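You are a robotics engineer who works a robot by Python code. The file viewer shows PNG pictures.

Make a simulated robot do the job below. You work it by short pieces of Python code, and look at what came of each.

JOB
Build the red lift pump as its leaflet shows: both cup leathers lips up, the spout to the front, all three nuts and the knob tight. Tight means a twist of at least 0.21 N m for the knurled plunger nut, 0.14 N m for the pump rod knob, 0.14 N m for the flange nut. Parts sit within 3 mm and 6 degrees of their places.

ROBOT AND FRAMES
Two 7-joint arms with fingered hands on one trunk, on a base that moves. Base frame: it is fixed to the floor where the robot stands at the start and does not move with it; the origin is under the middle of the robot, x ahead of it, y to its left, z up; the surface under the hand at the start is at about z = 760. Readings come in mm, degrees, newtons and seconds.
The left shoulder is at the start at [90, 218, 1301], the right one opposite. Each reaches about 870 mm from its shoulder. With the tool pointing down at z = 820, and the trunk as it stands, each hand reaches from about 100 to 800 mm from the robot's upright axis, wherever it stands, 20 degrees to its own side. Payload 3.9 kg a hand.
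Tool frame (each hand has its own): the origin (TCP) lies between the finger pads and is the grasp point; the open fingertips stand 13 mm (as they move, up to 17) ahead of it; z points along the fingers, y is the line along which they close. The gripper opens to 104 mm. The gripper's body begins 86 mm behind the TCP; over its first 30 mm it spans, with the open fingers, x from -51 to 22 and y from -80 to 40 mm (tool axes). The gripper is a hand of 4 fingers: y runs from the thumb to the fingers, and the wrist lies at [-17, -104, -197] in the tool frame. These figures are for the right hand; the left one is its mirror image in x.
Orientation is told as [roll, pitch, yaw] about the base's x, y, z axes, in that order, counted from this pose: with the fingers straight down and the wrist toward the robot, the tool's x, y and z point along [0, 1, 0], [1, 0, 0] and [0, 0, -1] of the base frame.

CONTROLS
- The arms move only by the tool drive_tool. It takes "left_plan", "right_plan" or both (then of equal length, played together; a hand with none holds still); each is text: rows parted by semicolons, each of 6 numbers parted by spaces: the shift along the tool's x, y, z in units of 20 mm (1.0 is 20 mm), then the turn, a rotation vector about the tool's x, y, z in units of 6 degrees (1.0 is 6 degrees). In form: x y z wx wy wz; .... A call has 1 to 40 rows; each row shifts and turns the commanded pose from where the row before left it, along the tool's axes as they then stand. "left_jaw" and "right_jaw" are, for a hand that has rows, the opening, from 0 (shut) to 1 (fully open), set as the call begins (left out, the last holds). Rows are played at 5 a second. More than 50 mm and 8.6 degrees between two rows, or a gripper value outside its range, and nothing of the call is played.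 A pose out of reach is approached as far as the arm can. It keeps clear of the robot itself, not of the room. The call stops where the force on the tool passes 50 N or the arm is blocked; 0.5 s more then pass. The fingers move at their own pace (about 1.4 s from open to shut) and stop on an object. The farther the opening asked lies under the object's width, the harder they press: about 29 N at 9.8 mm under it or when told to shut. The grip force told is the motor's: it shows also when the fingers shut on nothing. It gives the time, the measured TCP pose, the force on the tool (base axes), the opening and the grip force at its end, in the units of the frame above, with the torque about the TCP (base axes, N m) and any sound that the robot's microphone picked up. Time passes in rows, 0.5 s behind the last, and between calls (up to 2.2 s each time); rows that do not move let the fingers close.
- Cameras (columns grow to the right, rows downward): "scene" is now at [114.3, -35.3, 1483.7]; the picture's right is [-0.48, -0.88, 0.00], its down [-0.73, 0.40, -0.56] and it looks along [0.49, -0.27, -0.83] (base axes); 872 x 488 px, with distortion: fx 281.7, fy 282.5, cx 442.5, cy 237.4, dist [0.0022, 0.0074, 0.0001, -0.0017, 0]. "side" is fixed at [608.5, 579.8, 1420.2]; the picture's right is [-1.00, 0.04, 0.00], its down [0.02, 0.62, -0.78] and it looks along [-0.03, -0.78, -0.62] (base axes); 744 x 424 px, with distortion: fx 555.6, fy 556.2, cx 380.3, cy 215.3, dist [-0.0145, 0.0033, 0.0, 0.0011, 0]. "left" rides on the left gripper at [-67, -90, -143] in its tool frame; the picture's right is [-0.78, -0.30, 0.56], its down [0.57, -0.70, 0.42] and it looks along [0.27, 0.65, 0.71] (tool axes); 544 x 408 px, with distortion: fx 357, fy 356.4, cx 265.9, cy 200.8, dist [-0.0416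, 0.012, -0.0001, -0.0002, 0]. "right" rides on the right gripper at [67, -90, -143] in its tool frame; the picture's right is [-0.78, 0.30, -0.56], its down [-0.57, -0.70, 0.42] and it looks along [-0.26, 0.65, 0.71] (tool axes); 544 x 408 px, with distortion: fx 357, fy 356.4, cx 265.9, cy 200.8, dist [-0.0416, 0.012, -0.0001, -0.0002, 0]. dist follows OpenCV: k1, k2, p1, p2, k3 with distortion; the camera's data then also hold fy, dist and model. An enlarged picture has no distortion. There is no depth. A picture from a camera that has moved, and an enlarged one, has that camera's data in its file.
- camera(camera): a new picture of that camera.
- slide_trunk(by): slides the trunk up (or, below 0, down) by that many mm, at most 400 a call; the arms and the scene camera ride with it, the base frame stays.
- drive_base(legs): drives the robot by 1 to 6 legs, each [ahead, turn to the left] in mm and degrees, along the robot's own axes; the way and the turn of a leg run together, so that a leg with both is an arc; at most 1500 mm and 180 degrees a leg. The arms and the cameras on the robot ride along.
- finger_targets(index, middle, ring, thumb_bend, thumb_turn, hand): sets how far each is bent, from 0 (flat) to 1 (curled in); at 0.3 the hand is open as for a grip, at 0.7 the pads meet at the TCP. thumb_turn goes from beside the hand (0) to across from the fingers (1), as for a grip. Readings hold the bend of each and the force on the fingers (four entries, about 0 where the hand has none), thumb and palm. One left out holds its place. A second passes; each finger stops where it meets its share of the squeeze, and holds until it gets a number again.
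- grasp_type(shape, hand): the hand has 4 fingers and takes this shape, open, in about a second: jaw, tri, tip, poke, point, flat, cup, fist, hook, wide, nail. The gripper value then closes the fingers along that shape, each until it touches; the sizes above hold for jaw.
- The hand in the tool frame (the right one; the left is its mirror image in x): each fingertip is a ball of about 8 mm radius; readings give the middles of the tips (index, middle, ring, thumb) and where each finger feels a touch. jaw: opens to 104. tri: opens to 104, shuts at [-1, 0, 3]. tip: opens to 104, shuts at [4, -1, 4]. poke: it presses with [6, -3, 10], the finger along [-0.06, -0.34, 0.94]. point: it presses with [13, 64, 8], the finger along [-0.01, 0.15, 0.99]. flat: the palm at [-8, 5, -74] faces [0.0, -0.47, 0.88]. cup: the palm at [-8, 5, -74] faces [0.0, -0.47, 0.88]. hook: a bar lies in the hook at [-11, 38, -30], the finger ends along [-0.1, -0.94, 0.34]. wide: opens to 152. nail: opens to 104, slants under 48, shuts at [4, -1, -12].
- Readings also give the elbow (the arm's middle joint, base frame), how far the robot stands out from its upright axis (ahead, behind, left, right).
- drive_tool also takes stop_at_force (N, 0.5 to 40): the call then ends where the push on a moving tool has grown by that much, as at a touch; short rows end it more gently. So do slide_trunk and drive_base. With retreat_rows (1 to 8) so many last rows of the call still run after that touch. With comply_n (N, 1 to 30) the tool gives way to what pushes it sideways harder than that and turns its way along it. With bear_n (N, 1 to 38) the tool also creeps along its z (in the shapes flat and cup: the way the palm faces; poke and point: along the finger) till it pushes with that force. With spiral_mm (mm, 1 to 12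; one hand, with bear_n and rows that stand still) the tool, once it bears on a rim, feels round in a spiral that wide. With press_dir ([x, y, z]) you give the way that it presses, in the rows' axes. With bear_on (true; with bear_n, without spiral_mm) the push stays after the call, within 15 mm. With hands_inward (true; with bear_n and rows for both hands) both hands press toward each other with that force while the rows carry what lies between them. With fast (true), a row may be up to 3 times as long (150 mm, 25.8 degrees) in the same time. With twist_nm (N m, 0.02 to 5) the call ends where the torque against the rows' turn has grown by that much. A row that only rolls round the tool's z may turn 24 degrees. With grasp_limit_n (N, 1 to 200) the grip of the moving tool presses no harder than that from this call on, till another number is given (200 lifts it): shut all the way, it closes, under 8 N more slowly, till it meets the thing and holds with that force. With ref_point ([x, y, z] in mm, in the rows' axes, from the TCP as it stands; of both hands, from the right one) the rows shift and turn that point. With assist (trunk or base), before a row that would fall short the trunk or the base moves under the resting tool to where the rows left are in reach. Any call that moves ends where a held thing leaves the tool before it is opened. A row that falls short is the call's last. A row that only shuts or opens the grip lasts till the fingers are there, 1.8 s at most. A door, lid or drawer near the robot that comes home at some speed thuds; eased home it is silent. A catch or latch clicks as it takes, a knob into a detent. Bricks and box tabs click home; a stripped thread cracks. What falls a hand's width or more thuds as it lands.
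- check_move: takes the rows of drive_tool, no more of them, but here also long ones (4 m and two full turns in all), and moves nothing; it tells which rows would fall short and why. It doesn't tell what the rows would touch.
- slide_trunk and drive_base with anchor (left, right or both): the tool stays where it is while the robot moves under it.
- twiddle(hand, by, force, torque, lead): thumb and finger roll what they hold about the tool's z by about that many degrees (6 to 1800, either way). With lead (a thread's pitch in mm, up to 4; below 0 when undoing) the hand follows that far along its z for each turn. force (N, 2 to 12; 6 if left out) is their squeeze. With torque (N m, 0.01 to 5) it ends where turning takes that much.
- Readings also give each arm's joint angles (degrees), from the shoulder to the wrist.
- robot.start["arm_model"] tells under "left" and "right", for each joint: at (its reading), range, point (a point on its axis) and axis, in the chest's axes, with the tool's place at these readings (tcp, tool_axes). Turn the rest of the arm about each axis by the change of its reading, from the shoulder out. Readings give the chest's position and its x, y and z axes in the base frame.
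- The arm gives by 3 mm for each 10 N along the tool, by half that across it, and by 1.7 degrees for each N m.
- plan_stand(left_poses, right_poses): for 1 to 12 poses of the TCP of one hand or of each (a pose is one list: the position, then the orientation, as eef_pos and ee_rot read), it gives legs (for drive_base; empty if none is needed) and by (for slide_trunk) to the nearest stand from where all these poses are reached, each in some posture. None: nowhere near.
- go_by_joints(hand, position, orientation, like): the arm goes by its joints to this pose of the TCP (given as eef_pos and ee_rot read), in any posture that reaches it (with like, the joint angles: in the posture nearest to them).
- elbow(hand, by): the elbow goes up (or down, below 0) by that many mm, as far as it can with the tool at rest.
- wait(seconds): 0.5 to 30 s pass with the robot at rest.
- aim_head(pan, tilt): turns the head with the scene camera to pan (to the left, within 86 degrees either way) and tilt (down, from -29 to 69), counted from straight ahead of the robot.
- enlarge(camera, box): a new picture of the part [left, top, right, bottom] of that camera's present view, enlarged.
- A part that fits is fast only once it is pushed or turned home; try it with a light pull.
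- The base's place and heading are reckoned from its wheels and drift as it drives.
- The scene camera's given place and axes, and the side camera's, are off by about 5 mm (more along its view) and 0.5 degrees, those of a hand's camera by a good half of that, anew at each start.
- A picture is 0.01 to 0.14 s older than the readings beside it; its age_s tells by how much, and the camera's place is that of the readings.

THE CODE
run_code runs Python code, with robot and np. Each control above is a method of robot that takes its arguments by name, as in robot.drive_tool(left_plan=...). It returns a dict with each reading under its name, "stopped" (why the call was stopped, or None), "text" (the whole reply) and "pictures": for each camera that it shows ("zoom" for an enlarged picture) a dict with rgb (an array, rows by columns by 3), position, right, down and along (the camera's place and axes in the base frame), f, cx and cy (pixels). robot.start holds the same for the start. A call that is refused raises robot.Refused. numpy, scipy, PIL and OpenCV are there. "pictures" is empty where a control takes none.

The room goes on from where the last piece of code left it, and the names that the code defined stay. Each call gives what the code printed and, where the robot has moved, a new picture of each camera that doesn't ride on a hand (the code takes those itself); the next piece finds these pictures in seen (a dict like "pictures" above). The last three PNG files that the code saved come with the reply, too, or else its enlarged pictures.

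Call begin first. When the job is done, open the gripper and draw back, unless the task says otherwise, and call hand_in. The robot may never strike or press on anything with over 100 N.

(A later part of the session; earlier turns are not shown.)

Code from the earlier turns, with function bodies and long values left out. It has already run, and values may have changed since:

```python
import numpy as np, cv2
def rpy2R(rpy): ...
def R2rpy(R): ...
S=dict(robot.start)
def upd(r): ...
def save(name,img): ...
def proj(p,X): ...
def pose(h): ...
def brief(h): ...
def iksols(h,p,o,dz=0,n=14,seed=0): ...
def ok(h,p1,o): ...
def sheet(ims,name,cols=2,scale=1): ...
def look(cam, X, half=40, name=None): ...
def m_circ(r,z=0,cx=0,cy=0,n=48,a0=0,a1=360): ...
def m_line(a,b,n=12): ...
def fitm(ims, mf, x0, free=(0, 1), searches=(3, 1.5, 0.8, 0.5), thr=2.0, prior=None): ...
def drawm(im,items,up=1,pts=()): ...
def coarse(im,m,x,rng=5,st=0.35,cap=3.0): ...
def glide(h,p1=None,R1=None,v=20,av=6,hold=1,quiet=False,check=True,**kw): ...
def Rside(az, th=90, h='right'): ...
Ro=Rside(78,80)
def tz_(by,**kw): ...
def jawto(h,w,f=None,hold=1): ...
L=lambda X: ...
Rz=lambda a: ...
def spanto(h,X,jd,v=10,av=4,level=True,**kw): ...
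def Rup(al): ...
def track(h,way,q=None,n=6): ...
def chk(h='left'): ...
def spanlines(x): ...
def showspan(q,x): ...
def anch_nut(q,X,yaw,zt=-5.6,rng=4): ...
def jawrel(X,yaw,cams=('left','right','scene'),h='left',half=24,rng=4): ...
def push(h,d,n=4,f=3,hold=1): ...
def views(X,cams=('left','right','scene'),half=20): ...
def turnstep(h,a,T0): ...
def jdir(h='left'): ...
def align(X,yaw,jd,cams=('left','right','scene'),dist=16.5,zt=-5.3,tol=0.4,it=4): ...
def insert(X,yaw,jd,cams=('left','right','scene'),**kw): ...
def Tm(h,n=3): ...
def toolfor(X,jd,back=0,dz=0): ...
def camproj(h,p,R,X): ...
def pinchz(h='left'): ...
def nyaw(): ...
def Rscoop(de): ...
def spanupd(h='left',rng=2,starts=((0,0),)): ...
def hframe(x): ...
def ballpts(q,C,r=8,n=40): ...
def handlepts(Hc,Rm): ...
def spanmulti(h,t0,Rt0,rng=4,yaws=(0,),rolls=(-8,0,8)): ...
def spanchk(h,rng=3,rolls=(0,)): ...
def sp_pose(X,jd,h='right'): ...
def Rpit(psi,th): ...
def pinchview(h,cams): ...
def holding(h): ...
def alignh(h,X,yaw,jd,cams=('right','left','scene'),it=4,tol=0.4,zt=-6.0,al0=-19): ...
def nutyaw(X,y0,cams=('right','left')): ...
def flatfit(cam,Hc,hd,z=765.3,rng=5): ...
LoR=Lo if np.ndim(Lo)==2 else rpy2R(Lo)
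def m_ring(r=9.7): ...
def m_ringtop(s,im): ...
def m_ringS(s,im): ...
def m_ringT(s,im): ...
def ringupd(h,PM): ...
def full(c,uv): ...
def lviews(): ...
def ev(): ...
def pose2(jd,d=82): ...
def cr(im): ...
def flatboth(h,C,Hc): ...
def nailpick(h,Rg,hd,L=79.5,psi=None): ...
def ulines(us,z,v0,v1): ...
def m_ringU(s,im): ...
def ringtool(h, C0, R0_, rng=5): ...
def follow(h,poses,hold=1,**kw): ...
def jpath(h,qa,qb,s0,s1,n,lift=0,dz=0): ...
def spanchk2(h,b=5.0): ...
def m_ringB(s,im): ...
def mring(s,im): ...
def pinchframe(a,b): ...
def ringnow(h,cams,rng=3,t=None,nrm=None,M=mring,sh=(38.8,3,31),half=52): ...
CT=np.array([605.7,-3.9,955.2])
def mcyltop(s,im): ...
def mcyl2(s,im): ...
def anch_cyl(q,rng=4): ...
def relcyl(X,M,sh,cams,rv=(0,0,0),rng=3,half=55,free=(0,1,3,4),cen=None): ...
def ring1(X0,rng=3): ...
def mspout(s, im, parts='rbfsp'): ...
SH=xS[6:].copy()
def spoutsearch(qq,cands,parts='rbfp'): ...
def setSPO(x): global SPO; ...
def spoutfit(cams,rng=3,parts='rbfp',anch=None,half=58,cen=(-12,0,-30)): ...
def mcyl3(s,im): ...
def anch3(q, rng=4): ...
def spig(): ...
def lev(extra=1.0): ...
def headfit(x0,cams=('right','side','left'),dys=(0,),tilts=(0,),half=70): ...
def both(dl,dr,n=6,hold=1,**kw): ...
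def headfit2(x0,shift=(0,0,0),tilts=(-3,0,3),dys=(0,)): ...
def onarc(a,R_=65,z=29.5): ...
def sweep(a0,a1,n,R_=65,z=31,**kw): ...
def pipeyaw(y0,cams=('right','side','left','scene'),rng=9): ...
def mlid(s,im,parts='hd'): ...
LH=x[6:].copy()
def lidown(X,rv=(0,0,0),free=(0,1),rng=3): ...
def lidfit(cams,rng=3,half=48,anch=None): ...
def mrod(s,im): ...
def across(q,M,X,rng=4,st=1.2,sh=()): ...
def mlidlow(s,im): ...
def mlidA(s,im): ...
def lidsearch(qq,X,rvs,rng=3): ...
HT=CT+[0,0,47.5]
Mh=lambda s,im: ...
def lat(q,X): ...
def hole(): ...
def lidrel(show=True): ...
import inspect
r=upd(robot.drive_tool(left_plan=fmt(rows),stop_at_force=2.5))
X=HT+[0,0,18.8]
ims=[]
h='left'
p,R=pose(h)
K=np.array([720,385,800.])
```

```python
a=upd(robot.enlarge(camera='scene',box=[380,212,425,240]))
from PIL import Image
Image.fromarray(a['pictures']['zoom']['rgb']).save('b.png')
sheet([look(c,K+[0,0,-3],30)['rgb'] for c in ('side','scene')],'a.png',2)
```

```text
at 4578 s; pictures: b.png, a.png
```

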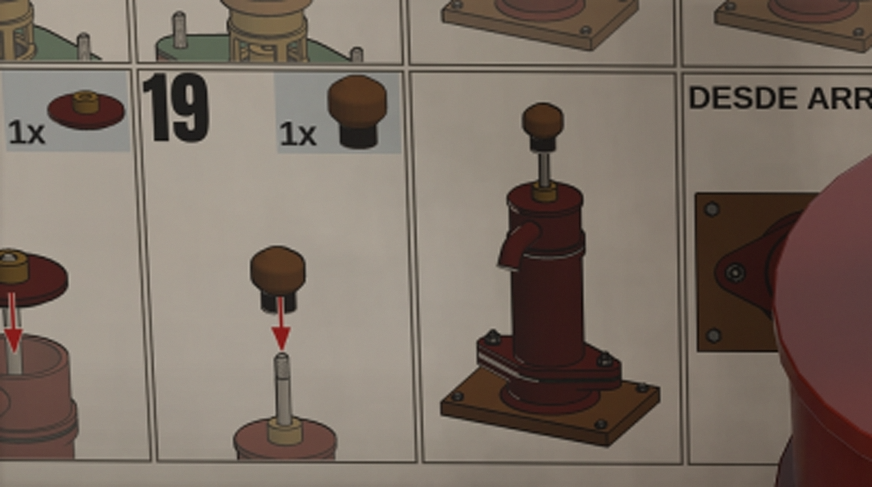

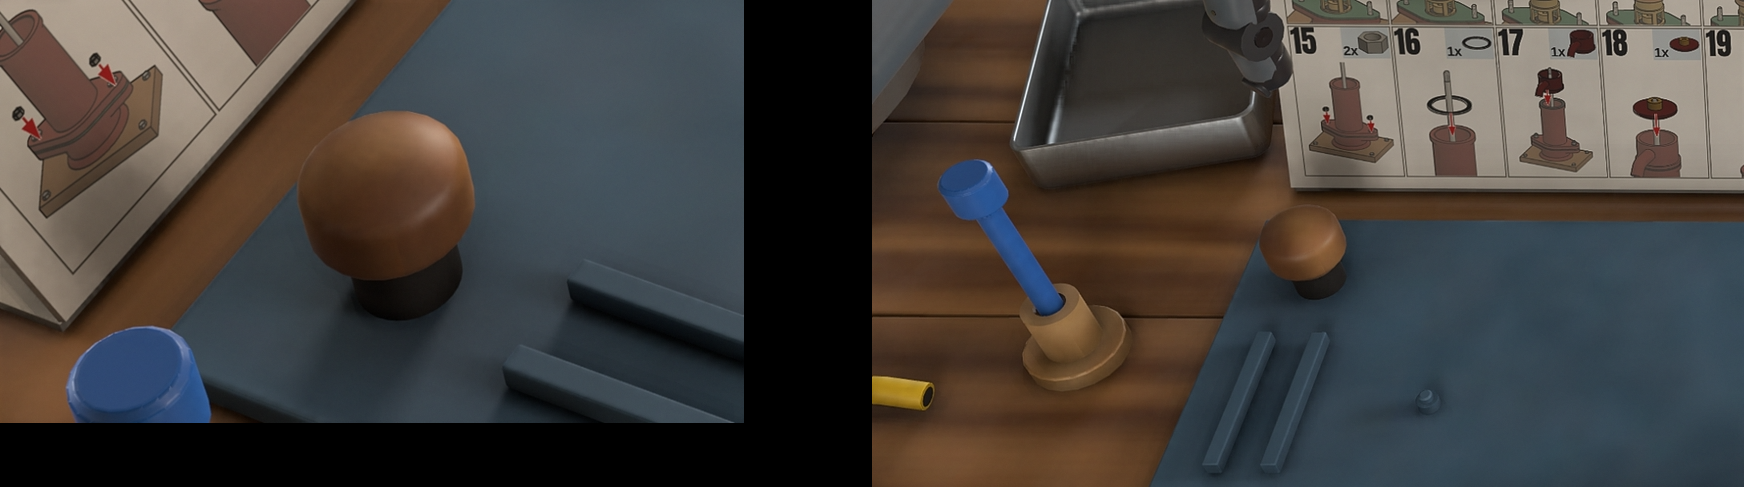

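```python
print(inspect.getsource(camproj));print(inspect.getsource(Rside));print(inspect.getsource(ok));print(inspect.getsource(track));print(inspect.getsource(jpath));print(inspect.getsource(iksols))
print(R2rpy(LoR).round(1),R2rpy(Ro).round(1));print(LoR.round(2));print(LoR@np.array([-67,-90,-143.]),LoR@np.array([17,-104,-197.]),LoR@np.array([.27,.65,.71]))
for yw in (-10,10,30,50):
  for p in ([600,330,860],[600,400,880],[580,400,860],[600,300,850]):
    R=Rz(yw)@LoR
    print(yw,p,np.round(camproj('left',np.array(p,float),R,K),0),(np.array(p)+R@[-67,-90,-143.]).round(0),(np.array(p)+R@[17,-104,-197.]).round(0))
save('a.png',seen['side']['rgb'][:50,:50])
```

```text
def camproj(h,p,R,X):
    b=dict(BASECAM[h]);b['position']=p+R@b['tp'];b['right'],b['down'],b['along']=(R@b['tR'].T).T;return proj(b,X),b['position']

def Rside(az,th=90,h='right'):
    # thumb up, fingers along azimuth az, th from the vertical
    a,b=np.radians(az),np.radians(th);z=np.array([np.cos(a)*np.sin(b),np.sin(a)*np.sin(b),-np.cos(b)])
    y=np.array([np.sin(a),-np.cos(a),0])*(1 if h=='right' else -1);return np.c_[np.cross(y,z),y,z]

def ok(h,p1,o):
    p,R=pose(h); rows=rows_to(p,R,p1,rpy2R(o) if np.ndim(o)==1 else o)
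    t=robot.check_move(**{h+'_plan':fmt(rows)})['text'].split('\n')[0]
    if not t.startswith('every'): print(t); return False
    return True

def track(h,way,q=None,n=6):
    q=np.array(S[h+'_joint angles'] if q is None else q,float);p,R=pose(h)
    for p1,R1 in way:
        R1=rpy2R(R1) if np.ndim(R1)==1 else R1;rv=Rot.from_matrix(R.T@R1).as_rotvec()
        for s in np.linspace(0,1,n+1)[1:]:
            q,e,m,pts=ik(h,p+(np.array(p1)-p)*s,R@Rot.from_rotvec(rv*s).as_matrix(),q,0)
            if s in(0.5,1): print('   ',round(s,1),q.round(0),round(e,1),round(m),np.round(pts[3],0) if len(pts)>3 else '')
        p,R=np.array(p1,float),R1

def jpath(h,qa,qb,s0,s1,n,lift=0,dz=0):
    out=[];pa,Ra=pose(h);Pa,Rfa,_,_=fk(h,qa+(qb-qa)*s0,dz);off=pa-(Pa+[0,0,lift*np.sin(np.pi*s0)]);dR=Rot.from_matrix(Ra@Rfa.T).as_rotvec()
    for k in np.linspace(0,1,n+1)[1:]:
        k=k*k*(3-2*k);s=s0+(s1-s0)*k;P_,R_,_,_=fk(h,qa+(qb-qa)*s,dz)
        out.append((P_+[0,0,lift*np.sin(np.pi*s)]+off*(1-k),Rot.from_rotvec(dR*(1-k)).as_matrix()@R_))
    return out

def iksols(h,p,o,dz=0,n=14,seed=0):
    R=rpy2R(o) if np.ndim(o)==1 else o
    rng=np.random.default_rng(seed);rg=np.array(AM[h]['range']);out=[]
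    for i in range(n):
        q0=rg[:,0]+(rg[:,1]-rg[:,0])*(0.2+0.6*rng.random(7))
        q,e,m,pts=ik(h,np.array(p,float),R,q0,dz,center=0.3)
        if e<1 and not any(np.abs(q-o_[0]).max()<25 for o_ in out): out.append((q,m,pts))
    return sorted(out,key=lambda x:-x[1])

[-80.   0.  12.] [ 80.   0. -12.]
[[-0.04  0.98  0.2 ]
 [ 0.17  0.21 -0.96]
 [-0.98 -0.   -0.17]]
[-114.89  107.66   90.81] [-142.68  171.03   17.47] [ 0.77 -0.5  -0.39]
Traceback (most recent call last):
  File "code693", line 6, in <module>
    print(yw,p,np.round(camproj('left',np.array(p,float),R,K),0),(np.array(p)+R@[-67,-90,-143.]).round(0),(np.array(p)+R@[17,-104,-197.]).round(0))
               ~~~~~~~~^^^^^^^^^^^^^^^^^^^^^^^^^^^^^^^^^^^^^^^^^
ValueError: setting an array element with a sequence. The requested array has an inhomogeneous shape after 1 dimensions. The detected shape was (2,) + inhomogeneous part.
at 4578 s; pictures: none, as the robot has not moved
```

```python
for yw in (-10,10,25):
  for p in ([540,330,860],[560,380,860],[520,380,860],[540,280,860]):
    R=Rz(yw)@LoR
    print(yw,p,np.round(camproj('left',np.array(p,float),R,K)[0],0),(np.array(p)+R@[-67,-90,-143.]).round(0),(np.array(p)+R@[17,-104,-197.]).round(0))
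track('left',[([560,300,960],Rz(0)@LoR),([540,300,870],Rz(10)@LoR)])
save('a.png',seen['side']['rgb'][:50,:50])
```

```text
-10 [540, 330, 860] [111. 115.] [446. 456. 951.] [429. 523. 877.]
-10 [560, 380, 860] [166. 156.] [466. 506. 951.] [449. 573. 877.]
-10 [520, 380, 860] [163. 130.] [426. 506. 951.] [409. 573. 877.]
-10 [540, 280, 860] [46. 82.] [446. 406. 951.] [429. 473. 877.]
10 [540, 330, 860] [177. 144.] [408. 416. 951.] [370. 474. 877.]
10 [560, 380, 860] [217. 185.] [428. 466. 951.] [390. 524. 877.]
10 [520, 380, 860] [221. 166.] [388. 466. 951.] [350. 524. 877.]
10 [540, 280, 860] [131. 110.] [408. 366. 951.] [370. 424. 877.]
25 [540, 330, 860] [219. 171.] [390. 379. 951.] [338. 425. 877.]
25 [560, 380, 860] [251. 212.] [410. 429. 951.] [358. 475. 877.]
25 [520, 380, 860] [259. 197.] [370. 429. 951.] [318. 475. 877.]
25 [540, 280, 860] [182. 136.] [390. 329. 951.] [338. 375. 877.]
    0.5 [  9.  35.   8. 106.  70. -69.  15.] 0.0 38 [ 146.  392. 1037.]
    1.0 [ -1.  19.  22.  96.  93. -63.  12.] 0.0 42 [ 93. 330. 992.]
    0.5 [ -4.  15.  22.  94.  92. -59.   6.] 0.0 38 [ 76. 310. 984.]
    1.0 [ -6.  11.  23.  91.  93. -55.  -1.] 0.0 34 [ 65. 289. 979.]
at 4578 s; pictures: a.png
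```

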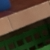

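```python
jawto('left',0.15,5,hold=1)
glide('left',[560,300,975],Rz(0)@LoR,v=25,av=7)
glide('left',[545,310,868],Rz(10)@LoR,v=20,av=6,hold=2)
q1=look('left',K,30)
sheet([q1['rgb'],robot.camera(camera='left')['pictures']['left']['rgb']],'a.png',2)
```

```text
left p [557.1 298.6 974.4] rpy [-80.1  -0.1  12.5] F [ 0.7  0.7 -0.4] T [0.   0.   0.01] w 16.4 gf 0.0 ff [0.0, 0.0, 0.0, 0.1, 0.0, 0.0] stop: None
left p [545.9 310.1 868.1] rpy [-80.1   0.4  21.7] F [-0.8 -0.8 -0.5] T [-0.03 -0.03  0.  ] w 16.4 gf 0.0 ff [0.0, 0.0, 0.0, 0.0, 0.0, 0.0] stop: None
at 4586 s; pictures: scene, side, a.png
```

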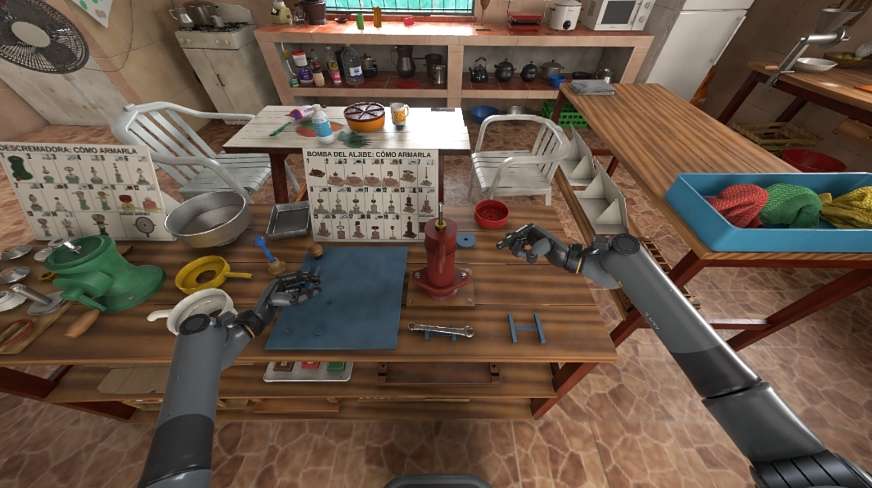

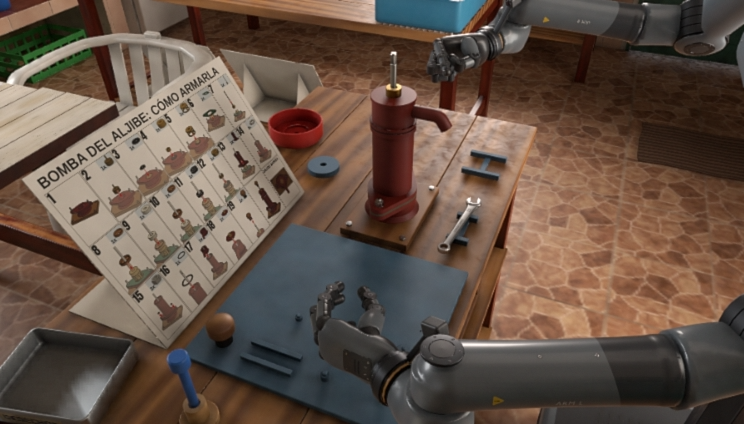

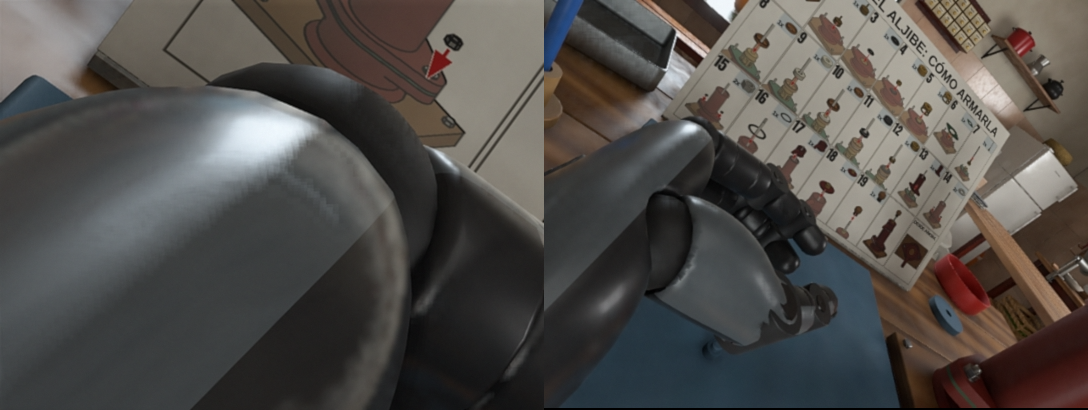

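```python
for yw in (25,40,55):
  for p in ([560,400,865],[540,430,865],[560,440,865],[600,380,865]):
    R=Rz(yw)@LoR
    print(yw,p,np.round(camproj('left',np.array(p,float),R,K)[0],0),(np.array(p)+R@[-67,-90,-143.]).round(0),(np.array(p)+R@[17,-104,-197.]).round(0))
p=np.array([560,300,870.])
for rl in (-80,-70,-60):
  for yw in (0,12):
    R=rpy2R([rl,0,yw]);print(rl,yw,np.round(camproj('left',p,R,K)[0],0),(np.array(p)+R@[-67,-90,-143.]).round(0))
save('a.png',seen['side']['rgb'][:50,:50])
```

```text
25 [560, 400, 865] [262. 229.] [410. 449. 956.] [358. 495. 882.]
25 [540, 430, 865] [287. 239.] [390. 479. 956.] [338. 525. 882.]
25 [560, 440, 865] [291. 255.] [410. 489. 956.] [358. 535. 882.]
25 [600, 380, 865] [237. 234.] [450. 429. 956.] [398. 475. 882.]
40 [560, 400, 865] [291. 261.] [403. 409. 956.] [341. 439. 882.]
40 [540, 430, 865] [316. 277.] [383. 439. 956.] [321. 469. 882.]
40 [560, 440, 865] [318. 292.] [403. 449. 956.] [341. 479. 882.]
40 [600, 380, 865] [263. 259.] [443. 389. 956.] [381. 419. 882.]
55 [560, 400, 865] [316. 297.] [406. 368. 956.] [338. 381. 882.]
55 [540, 430, 865] [343. 319.] [386. 398. 956.] [318. 411. 882.]
55 [560, 440, 865] [342. 335.] [406. 408. 956.] [338. 421. 882.]
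55 [600, 380, 865] [285. 287.] [446. 348. 956.] [378. 361. 882.]
-80 0 [ 56. 118.] [470. 429. 961.]
-80 12 [103. 129.] [445. 408. 961.]
-70 0 [ 67. 139.] [470. 411. 982.]
-70 12 [114. 142.] [449. 390. 982.]
-60 0 [ 81. 158.] [ 470.  390. 1000.]
-60 12 [126. 153.] [ 453.  370. 1000.]
at 4586 s; pictures: a.png
```

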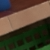

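```python
glide('left',[560,300,864],rpy2R([-80,0,0]),v=20,av=6,hold=2)
q1=look('left',K,30)
sheet([q1['rgb'],robot.camera(camera='left')['pictures']['left']['rgb']],'a.png',2)
```

```text
left p [560.3 301.  864.6] rpy [-79.8   0.1   0.1] F [-0.1  0.4 -0.2] T [-0.02  0.01  0.  ] w 16.4 gf 0.1 ff [0.1, 0.0, 0.0, 0.0, 0.0, 0.0] stop: None
at 4588 s; pictures: scene, side, a.png
```

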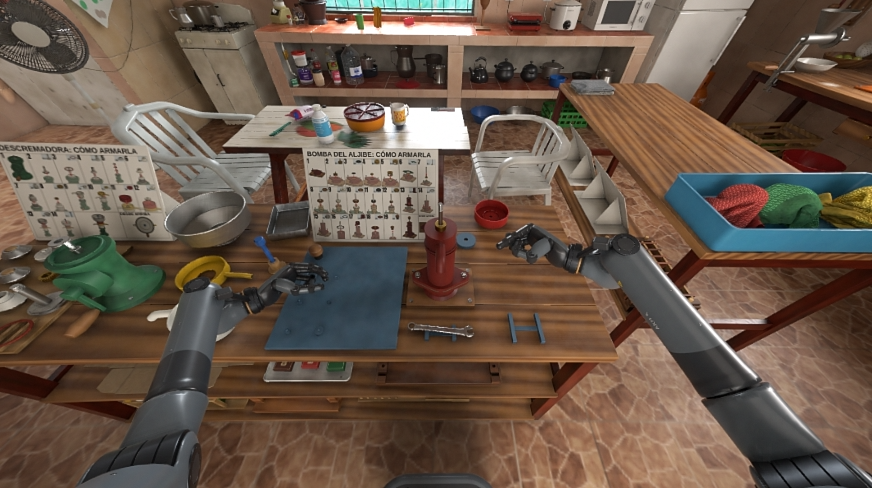

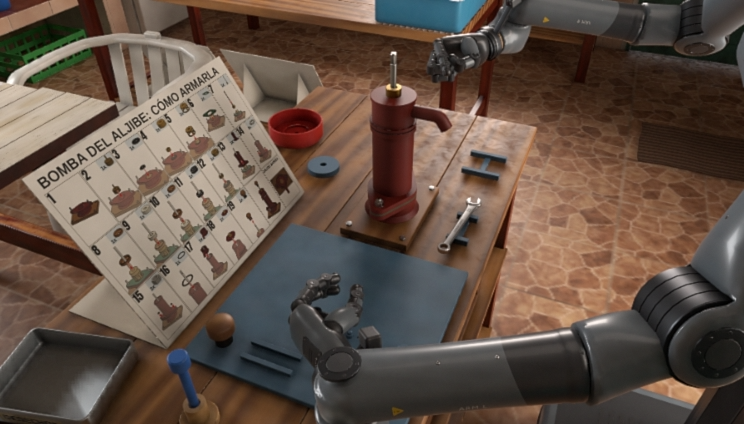

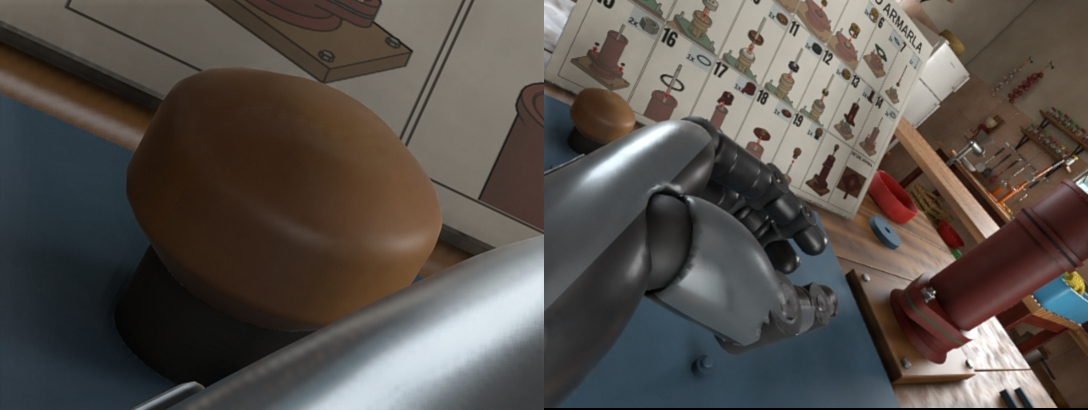

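```python
def rect(q,X,half=35,px=600):
    v=X-q['position'];D=np.linalg.norm(v);v=v/D;e1=np.cross(v,[0,0,1.]);e1/=np.linalg.norm(e1);e2=np.cross(v,e1)
    a=np.linspace(-half,half,px);gx,gy=np.meshgrid(a,a);Pn=X+gx.reshape(-1,1)*e1+gy.reshape(-1,1)*e2
    uv=proj(q,Pn).astype(np.float32).reshape(px,px,2);im=cv2.remap(q['rgb'],uv[...,0],uv[...,1],cv2.INTER_CUBIC)
    o=dict(q);o.update(rgb=im,right=e1,down=e2,along=v,f=D*(px-1)/2/half,cx=(px-1)/2,cy=(px-1)/2)
    for k in ('fy','dist','model','_g','g','grads'): o.pop(k,None)
    return o
print(q1.keys())
qk=[q1,look('side',K,30),look('scene',K,30)]
ims=[np.clip(rect(q,K)['rgb']*1.6,0,255).astype(np.uint8) for q in qk]
sheet(ims,'a.png',3)
for q in qk: v=q['position']-K;print(np.degrees(np.arcsin(v[2]/np.linalg.norm(v))).round(1),np.linalg.norm(v).round())
```

```text
dict_keys(['position', 'right', 'down', 'along', 'f', 'cx', 'cy', 'age_s', 'rgb', 'cam', 'R', 'tcp'])
31.7 301.0
47.4 842.0
43.4 966.0
at 4588 s; pictures: a.png
```

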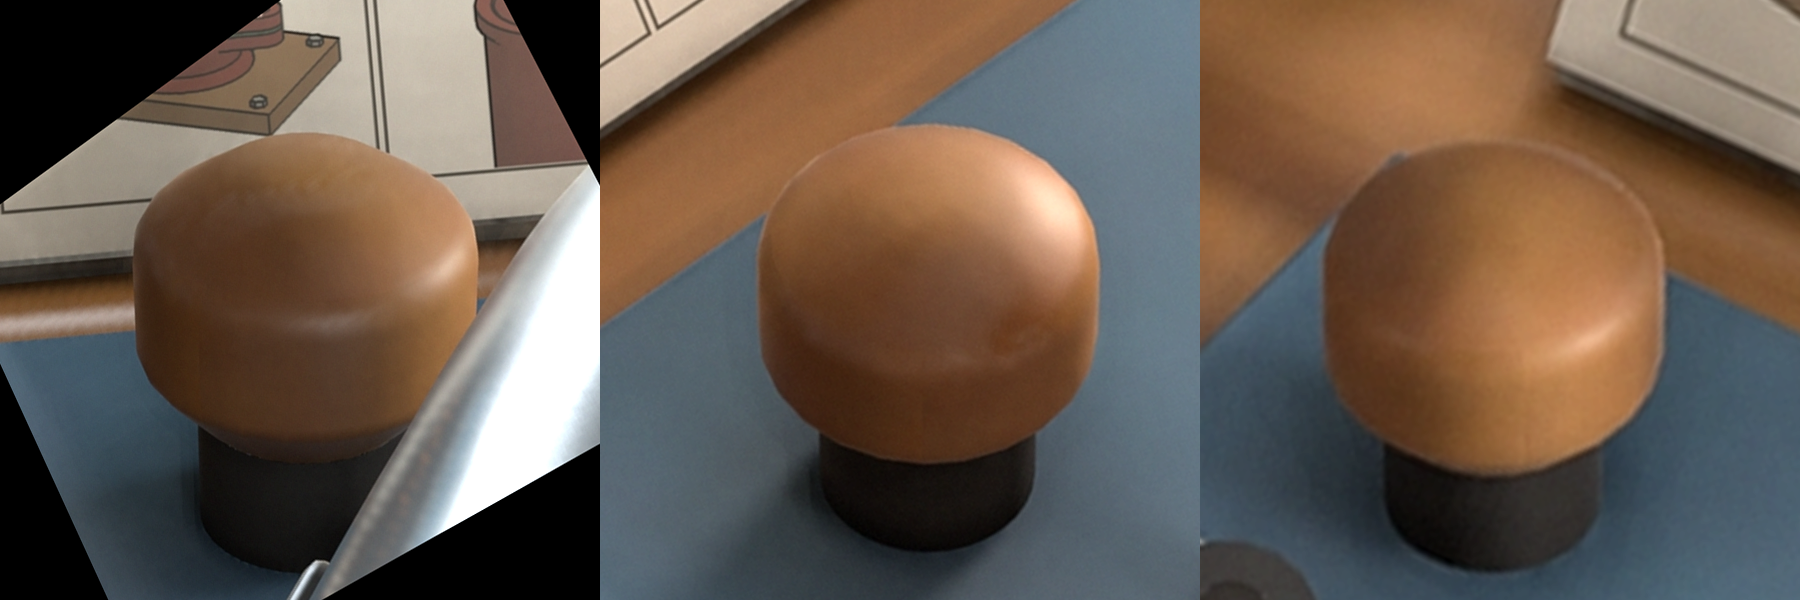

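```python
def mknob(s,im,parts='fh'):
    # origin: middle of the foot's underside
    rf,rh,z1,z2,r3,z3,r4,z4=s
    v=mknob.R.T@(im['position']-mknob.at);D=np.hypot(v[0],v[1]);a=np.degrees(np.arctan2(v[1],v[0]));o=[]
    def sides(r,za,zb,n):
        d=np.degrees(np.arccos(r/D))
        return [m_line([r*np.cos(np.radians(c)),r*np.sin(np.radians(c)),za],[r*np.cos(np.radians(c)),r*np.sin(np.radians(c)),zb],n) for c in (a-d,a+d)]
    if 'f' in parts: o+=[m_circ(rf,0,n=24,a0=a-80,a1=a+80)]+sides(rf,1,mknob.fz,8)
    if 'h' in parts:
        o+=sides(rh,z1+1,z2-1,12)+[m_circ(rh,z1,n=10,a0=a+48,a1=a+80),m_circ(rh,z1,n=10,a0=a-80,a1=a-48)]
    if 't' in parts: o+=[m_circ(r3,z3,n=10,a0=a+115,a1=a+140),m_circ(r3,z3,n=10,a0=a-140,a1=a-115)]
    return np.vstack(o)
KS=np.array([12.7,20,23,37,17,41,8,46.]);mknob.fz=8
K0=np.array([719.5,385,770.5]);mknob.at=K0;mknob.R=np.eye(3);ims=[];obs=[]
for q in qk:
    x,n,m=fitm([q],mknob,coarse(q,mknob,np.r_[K0,0,0,0,KS],6,st=0.25),free=(0,1,6,7,8),searches=(1.5,.8,.5,.3));print(q['cam'],x[:3].round(1),x[6:9].round(2),n,m);ims.append(drawm(q,[(mknob,x)]))
sheet(ims,'a.png',2)
import linecache
keys=sorted([k for k in linecache.cache if k.startswith('code')],key=lambda k:int(k[4:]));print(len(keys),keys[0],keys[-1])
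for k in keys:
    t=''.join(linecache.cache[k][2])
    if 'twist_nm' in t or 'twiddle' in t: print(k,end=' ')
```

```text
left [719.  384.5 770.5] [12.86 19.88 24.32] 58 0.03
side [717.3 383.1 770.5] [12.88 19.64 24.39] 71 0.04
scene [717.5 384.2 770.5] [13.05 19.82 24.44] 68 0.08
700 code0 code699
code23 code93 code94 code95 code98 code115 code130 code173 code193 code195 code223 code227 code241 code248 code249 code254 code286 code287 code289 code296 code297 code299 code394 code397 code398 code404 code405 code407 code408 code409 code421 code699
at 4588 s; pictures: a.png
```

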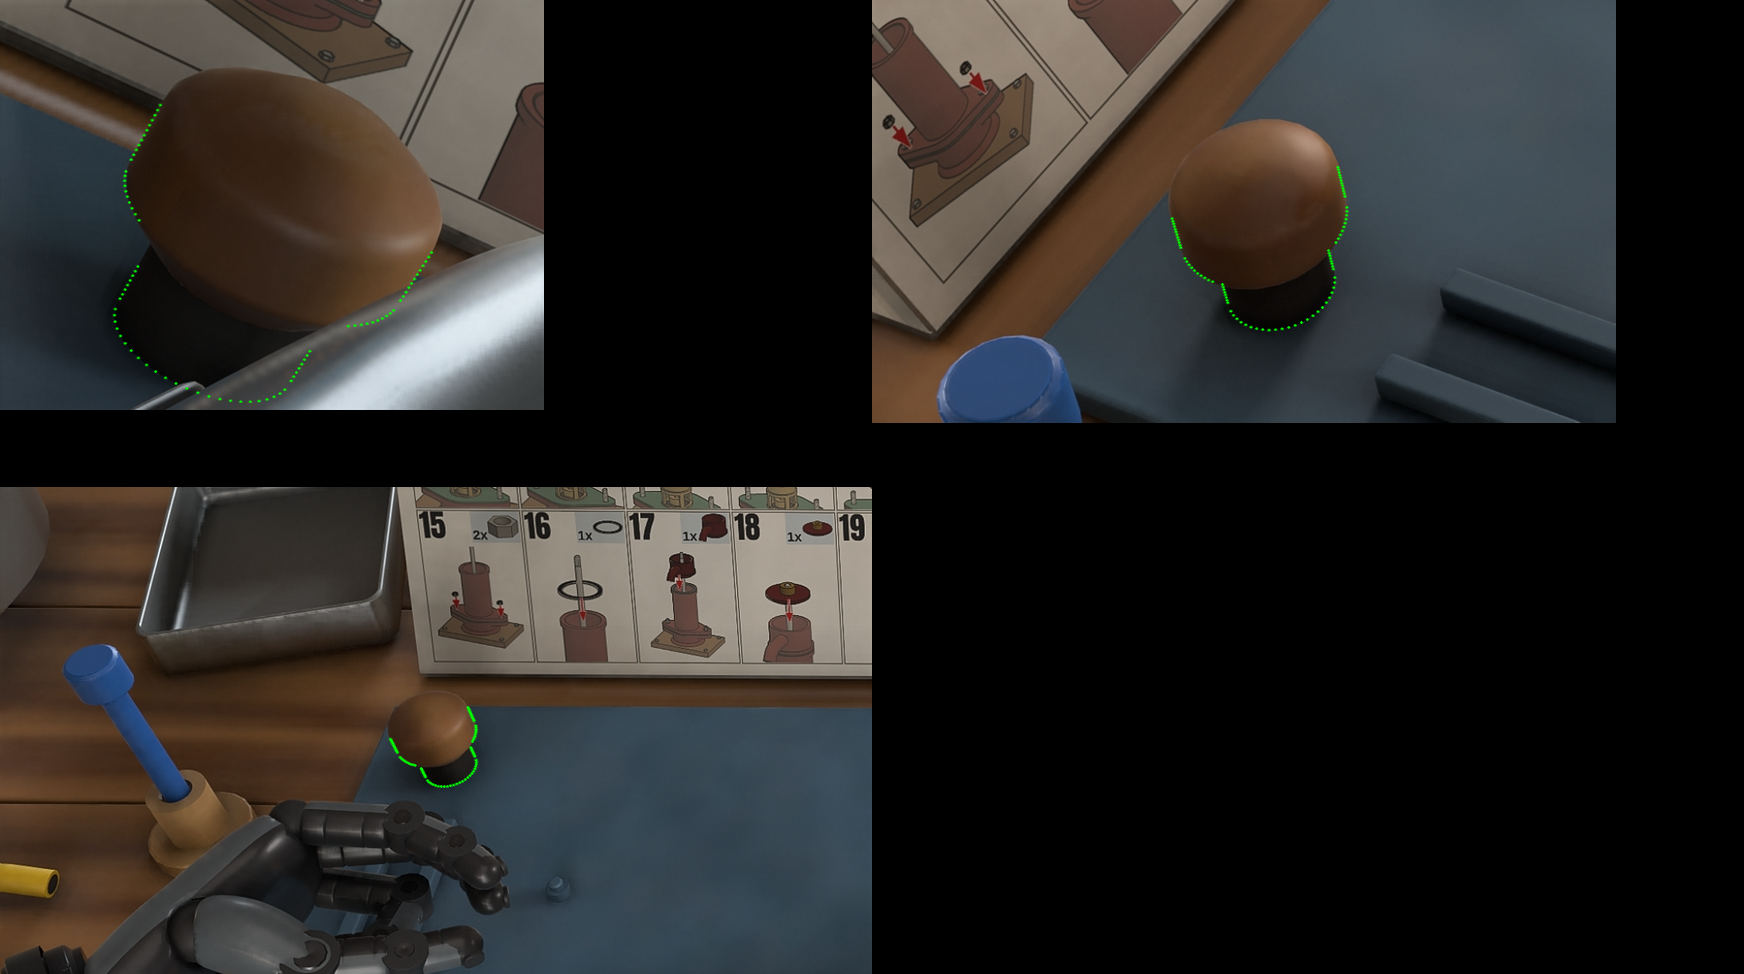

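```python
KS[:3]=[12.9,19.8,24.4];KS[3]=37.5
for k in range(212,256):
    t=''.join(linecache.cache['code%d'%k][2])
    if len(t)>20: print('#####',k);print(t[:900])
save('a.png',seen['side']['rgb'][:50,:50])
```

```text
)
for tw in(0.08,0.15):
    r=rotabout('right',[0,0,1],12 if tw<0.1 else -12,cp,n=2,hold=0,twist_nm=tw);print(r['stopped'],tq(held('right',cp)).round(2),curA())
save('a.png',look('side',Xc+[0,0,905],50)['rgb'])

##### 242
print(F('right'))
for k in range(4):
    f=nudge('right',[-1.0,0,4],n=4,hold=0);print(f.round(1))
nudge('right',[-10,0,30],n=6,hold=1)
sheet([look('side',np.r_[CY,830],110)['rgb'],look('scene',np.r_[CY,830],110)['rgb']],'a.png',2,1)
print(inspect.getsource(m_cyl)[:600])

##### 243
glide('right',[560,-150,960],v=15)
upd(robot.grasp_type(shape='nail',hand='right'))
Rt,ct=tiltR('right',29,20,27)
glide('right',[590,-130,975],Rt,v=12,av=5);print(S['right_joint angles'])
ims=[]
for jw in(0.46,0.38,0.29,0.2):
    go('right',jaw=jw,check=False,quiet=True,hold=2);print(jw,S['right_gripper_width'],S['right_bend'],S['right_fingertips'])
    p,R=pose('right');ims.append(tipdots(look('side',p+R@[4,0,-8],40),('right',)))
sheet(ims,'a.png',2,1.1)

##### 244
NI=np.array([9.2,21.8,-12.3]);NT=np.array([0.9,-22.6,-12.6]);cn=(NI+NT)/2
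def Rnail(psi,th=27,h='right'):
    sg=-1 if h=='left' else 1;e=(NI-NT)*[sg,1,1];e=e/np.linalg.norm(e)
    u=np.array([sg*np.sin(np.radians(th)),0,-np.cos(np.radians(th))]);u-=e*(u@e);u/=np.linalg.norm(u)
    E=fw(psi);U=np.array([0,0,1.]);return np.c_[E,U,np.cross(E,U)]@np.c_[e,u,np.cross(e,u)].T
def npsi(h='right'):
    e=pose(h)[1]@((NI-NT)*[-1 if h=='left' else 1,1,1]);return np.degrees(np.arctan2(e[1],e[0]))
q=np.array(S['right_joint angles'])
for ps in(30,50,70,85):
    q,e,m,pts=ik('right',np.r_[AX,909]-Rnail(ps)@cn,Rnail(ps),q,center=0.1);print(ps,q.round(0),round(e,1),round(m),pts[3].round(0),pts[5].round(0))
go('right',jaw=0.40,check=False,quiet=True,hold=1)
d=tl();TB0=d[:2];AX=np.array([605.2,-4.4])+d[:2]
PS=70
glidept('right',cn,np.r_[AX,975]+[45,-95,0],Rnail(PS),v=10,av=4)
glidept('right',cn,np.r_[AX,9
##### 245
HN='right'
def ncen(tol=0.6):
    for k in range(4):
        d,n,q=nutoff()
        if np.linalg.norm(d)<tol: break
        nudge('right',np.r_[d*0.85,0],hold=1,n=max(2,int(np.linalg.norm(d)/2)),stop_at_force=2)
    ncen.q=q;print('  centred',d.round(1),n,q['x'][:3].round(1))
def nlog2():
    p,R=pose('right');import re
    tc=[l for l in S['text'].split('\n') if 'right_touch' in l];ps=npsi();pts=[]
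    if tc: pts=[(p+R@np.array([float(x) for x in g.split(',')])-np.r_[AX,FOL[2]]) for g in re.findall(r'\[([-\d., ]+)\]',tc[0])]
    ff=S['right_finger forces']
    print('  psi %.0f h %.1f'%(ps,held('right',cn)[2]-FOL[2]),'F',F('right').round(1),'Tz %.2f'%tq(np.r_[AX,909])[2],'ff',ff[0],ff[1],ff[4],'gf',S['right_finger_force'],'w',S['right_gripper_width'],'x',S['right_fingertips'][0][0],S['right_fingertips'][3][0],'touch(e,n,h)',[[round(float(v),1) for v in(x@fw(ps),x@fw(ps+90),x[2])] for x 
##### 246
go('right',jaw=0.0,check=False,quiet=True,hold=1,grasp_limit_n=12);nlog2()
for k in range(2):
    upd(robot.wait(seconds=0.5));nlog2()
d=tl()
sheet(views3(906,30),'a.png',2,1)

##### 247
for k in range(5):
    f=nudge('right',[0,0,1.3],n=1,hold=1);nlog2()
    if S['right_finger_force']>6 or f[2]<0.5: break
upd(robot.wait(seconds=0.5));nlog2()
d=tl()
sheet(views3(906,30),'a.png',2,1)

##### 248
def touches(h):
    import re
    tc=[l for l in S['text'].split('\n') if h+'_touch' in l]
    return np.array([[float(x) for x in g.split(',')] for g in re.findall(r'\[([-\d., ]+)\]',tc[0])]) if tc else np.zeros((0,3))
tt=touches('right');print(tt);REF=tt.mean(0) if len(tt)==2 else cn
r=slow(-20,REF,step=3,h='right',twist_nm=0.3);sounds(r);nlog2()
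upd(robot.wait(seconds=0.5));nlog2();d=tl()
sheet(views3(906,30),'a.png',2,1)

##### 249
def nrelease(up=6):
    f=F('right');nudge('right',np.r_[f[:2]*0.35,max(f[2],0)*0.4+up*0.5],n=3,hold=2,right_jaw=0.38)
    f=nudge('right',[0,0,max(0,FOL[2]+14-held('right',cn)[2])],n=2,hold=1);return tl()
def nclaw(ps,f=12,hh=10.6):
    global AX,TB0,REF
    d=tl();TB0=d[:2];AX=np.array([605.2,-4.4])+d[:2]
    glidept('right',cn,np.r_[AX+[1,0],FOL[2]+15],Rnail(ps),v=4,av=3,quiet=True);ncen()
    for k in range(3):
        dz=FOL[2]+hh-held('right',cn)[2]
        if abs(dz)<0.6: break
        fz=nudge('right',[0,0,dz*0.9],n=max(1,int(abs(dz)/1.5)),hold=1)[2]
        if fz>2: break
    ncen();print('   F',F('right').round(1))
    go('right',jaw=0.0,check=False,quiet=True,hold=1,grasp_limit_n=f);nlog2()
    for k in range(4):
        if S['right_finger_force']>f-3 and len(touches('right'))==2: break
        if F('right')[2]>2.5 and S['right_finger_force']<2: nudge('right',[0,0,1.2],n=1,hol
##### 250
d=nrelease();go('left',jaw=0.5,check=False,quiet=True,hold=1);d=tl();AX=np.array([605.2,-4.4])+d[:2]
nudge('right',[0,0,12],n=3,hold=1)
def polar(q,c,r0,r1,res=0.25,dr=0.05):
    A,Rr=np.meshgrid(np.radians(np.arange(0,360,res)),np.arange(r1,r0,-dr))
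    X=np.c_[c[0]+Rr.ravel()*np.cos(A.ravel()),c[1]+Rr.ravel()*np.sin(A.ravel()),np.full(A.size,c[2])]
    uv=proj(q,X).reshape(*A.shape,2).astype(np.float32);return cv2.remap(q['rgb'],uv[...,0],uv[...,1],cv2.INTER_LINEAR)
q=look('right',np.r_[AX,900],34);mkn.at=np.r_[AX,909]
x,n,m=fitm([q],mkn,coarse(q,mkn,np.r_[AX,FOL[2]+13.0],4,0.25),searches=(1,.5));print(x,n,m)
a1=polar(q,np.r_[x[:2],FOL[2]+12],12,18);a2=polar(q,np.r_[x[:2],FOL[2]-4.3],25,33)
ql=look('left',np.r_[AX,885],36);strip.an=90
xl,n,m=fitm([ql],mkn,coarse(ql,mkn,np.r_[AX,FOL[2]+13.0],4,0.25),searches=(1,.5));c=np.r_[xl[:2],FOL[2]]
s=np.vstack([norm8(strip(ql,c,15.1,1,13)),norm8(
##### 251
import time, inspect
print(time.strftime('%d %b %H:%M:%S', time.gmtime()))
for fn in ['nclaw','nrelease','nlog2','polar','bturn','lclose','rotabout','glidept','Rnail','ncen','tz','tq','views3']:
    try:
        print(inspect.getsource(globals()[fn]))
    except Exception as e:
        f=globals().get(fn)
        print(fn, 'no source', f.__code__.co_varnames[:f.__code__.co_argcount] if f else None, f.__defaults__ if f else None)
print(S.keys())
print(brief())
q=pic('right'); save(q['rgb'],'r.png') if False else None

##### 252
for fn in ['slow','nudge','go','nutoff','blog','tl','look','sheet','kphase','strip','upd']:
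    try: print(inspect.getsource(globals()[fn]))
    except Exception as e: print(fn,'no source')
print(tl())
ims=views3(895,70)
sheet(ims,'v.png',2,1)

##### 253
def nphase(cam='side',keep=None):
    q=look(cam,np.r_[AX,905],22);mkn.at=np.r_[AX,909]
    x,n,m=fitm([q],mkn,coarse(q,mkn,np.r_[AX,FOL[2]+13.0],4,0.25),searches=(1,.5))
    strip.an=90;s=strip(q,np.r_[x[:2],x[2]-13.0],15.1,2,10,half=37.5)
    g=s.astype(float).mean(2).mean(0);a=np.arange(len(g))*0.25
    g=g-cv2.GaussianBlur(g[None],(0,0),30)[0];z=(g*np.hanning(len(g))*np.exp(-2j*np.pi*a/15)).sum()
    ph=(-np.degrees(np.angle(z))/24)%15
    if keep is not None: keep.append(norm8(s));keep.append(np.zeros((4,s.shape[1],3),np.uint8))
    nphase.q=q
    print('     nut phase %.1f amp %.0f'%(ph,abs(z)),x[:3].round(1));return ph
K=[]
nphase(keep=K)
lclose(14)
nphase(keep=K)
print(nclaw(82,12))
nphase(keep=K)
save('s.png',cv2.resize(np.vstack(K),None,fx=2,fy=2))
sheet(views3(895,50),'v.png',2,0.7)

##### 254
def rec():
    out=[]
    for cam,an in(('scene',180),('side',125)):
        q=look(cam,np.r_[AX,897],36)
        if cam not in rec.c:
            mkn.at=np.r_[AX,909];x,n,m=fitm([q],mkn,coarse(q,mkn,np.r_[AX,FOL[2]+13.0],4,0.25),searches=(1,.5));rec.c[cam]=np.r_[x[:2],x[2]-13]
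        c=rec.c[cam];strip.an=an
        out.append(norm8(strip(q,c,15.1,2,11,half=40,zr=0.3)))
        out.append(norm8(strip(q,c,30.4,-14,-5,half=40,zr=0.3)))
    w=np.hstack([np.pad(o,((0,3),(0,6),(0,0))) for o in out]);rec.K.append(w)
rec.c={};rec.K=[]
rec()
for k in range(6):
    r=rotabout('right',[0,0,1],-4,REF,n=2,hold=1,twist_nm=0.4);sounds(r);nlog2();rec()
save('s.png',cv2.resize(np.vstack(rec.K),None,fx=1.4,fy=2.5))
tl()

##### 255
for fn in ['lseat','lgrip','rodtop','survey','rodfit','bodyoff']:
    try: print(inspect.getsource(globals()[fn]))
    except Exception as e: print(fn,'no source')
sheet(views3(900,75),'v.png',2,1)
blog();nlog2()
at 4588 s; pictures: a.png
```

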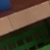

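```python
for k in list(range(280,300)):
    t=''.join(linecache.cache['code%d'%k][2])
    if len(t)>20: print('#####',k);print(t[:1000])
save('a.png',seen['side']['rgb'][:50,:50])
```

```text
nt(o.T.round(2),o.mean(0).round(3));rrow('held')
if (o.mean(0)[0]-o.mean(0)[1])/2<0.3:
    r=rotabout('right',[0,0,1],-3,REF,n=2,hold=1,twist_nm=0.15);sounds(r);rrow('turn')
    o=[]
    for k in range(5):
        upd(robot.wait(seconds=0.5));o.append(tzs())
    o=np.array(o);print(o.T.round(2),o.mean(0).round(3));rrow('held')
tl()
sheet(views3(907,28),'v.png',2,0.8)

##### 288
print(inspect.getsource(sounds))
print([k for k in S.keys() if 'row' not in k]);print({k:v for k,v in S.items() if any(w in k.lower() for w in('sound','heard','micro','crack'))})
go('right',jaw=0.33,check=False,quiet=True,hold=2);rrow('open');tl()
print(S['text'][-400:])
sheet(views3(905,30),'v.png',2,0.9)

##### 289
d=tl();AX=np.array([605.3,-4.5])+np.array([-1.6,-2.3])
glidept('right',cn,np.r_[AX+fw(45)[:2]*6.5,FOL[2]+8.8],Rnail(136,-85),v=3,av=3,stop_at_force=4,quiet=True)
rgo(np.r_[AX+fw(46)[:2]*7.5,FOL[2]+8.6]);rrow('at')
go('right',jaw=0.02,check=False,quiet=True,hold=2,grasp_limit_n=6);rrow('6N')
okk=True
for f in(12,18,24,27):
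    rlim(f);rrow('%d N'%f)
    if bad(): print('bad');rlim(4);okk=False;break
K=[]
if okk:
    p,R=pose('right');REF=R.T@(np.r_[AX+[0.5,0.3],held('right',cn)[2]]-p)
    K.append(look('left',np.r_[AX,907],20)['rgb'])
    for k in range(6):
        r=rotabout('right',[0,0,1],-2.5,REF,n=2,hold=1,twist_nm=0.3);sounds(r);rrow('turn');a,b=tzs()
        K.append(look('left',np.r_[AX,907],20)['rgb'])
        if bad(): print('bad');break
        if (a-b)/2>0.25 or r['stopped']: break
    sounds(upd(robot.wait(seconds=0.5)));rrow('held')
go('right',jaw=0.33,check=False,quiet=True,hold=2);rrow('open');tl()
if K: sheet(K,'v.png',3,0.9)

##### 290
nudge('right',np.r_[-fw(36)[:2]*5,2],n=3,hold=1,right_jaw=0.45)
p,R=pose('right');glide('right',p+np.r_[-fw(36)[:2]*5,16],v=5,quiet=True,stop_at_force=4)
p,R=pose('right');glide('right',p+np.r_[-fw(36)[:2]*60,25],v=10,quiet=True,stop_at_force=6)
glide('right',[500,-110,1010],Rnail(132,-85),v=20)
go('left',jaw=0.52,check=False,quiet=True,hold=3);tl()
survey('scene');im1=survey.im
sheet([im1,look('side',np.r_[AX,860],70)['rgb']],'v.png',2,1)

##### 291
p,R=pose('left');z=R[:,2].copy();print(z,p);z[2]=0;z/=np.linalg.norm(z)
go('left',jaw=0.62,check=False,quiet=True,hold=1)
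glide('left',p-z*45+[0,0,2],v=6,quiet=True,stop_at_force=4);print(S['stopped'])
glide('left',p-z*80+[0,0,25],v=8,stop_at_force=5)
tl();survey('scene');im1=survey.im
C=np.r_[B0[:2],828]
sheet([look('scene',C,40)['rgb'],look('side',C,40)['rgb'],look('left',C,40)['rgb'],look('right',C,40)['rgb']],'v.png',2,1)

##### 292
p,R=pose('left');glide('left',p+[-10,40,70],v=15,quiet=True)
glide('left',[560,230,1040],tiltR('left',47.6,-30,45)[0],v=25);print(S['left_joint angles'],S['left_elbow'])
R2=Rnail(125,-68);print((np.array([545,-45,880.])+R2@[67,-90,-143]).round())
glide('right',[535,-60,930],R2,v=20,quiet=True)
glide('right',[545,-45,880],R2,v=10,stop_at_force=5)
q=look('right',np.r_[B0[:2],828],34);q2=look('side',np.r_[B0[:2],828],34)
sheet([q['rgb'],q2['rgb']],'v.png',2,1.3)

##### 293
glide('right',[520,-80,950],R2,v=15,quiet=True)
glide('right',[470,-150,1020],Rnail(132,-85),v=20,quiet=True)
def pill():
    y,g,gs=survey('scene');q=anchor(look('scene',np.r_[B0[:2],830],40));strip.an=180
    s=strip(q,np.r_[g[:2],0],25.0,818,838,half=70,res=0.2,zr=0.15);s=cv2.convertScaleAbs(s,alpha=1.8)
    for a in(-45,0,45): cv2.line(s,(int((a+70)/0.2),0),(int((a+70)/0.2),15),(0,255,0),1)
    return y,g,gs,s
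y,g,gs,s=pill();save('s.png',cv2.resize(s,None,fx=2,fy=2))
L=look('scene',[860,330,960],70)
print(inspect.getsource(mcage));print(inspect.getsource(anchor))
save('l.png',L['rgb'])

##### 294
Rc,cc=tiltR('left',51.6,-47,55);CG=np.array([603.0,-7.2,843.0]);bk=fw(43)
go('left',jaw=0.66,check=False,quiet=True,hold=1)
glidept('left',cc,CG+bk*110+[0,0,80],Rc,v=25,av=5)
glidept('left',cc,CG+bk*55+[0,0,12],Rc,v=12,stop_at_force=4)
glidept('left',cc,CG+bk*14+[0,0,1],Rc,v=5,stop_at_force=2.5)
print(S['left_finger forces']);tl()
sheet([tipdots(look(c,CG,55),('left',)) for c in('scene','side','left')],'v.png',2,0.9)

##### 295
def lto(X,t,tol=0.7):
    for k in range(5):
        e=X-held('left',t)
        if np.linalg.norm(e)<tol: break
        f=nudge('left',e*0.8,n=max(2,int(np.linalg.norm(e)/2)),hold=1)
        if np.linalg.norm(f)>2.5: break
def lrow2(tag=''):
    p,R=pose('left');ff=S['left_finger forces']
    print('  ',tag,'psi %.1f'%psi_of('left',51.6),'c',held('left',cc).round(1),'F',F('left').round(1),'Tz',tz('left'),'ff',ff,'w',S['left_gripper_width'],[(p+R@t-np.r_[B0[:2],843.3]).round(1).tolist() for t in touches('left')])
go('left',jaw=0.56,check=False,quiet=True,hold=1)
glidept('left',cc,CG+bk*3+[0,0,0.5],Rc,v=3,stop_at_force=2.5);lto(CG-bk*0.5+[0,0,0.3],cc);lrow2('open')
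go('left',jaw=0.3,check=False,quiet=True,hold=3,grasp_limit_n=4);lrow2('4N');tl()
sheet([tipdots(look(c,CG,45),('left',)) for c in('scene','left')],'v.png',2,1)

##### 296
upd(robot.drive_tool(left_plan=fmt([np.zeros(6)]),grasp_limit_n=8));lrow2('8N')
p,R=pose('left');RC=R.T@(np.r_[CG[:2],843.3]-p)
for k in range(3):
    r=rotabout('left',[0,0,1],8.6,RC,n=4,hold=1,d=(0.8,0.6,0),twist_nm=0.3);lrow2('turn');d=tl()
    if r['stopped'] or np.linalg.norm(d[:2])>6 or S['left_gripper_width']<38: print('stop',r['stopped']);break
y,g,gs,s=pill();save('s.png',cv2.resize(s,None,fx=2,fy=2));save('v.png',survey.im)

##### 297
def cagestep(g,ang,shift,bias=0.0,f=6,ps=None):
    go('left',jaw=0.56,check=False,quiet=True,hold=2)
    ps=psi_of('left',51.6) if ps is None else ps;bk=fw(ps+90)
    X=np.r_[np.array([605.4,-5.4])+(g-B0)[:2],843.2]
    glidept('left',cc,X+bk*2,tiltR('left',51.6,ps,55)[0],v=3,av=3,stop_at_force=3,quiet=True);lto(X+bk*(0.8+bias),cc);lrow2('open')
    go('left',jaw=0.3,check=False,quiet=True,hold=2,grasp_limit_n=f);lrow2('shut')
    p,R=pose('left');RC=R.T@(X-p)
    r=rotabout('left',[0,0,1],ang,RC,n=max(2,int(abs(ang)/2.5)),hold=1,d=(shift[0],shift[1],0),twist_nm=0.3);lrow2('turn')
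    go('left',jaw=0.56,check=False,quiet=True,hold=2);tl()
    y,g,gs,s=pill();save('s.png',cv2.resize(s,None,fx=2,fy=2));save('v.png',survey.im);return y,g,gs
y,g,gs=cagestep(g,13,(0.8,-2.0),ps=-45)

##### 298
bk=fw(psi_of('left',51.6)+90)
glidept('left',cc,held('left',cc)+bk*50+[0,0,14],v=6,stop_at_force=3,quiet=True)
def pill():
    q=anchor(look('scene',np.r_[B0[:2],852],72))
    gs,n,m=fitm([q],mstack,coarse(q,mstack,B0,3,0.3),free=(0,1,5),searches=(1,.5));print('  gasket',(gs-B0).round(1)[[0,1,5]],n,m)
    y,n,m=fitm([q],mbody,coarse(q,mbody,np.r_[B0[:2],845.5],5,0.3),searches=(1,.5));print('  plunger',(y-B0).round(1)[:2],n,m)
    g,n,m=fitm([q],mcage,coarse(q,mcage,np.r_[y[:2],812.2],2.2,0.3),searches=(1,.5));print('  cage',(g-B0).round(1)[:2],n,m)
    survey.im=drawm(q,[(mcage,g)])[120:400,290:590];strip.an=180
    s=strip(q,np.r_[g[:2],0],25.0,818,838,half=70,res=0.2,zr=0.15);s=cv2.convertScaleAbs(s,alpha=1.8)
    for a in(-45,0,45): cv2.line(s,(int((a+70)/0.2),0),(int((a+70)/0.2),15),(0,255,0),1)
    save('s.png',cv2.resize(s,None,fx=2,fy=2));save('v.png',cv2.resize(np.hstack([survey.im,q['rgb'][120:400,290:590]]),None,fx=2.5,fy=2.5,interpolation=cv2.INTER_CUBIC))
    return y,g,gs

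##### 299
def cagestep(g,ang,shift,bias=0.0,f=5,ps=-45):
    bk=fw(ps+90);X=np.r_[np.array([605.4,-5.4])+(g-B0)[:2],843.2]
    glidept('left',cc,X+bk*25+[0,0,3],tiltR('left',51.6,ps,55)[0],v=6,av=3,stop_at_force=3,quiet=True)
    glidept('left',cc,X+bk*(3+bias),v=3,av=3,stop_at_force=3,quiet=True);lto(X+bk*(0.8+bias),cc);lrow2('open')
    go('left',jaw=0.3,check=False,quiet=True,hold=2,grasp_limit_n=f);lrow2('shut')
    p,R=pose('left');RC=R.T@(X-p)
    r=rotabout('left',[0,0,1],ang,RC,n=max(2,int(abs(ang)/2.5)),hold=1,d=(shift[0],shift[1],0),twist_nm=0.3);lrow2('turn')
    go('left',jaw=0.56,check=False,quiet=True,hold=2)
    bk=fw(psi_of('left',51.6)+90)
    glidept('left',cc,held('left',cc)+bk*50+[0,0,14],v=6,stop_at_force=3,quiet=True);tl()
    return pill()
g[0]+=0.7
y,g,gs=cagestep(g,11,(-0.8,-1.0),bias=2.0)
at 4588 s; pictures: a.png
```

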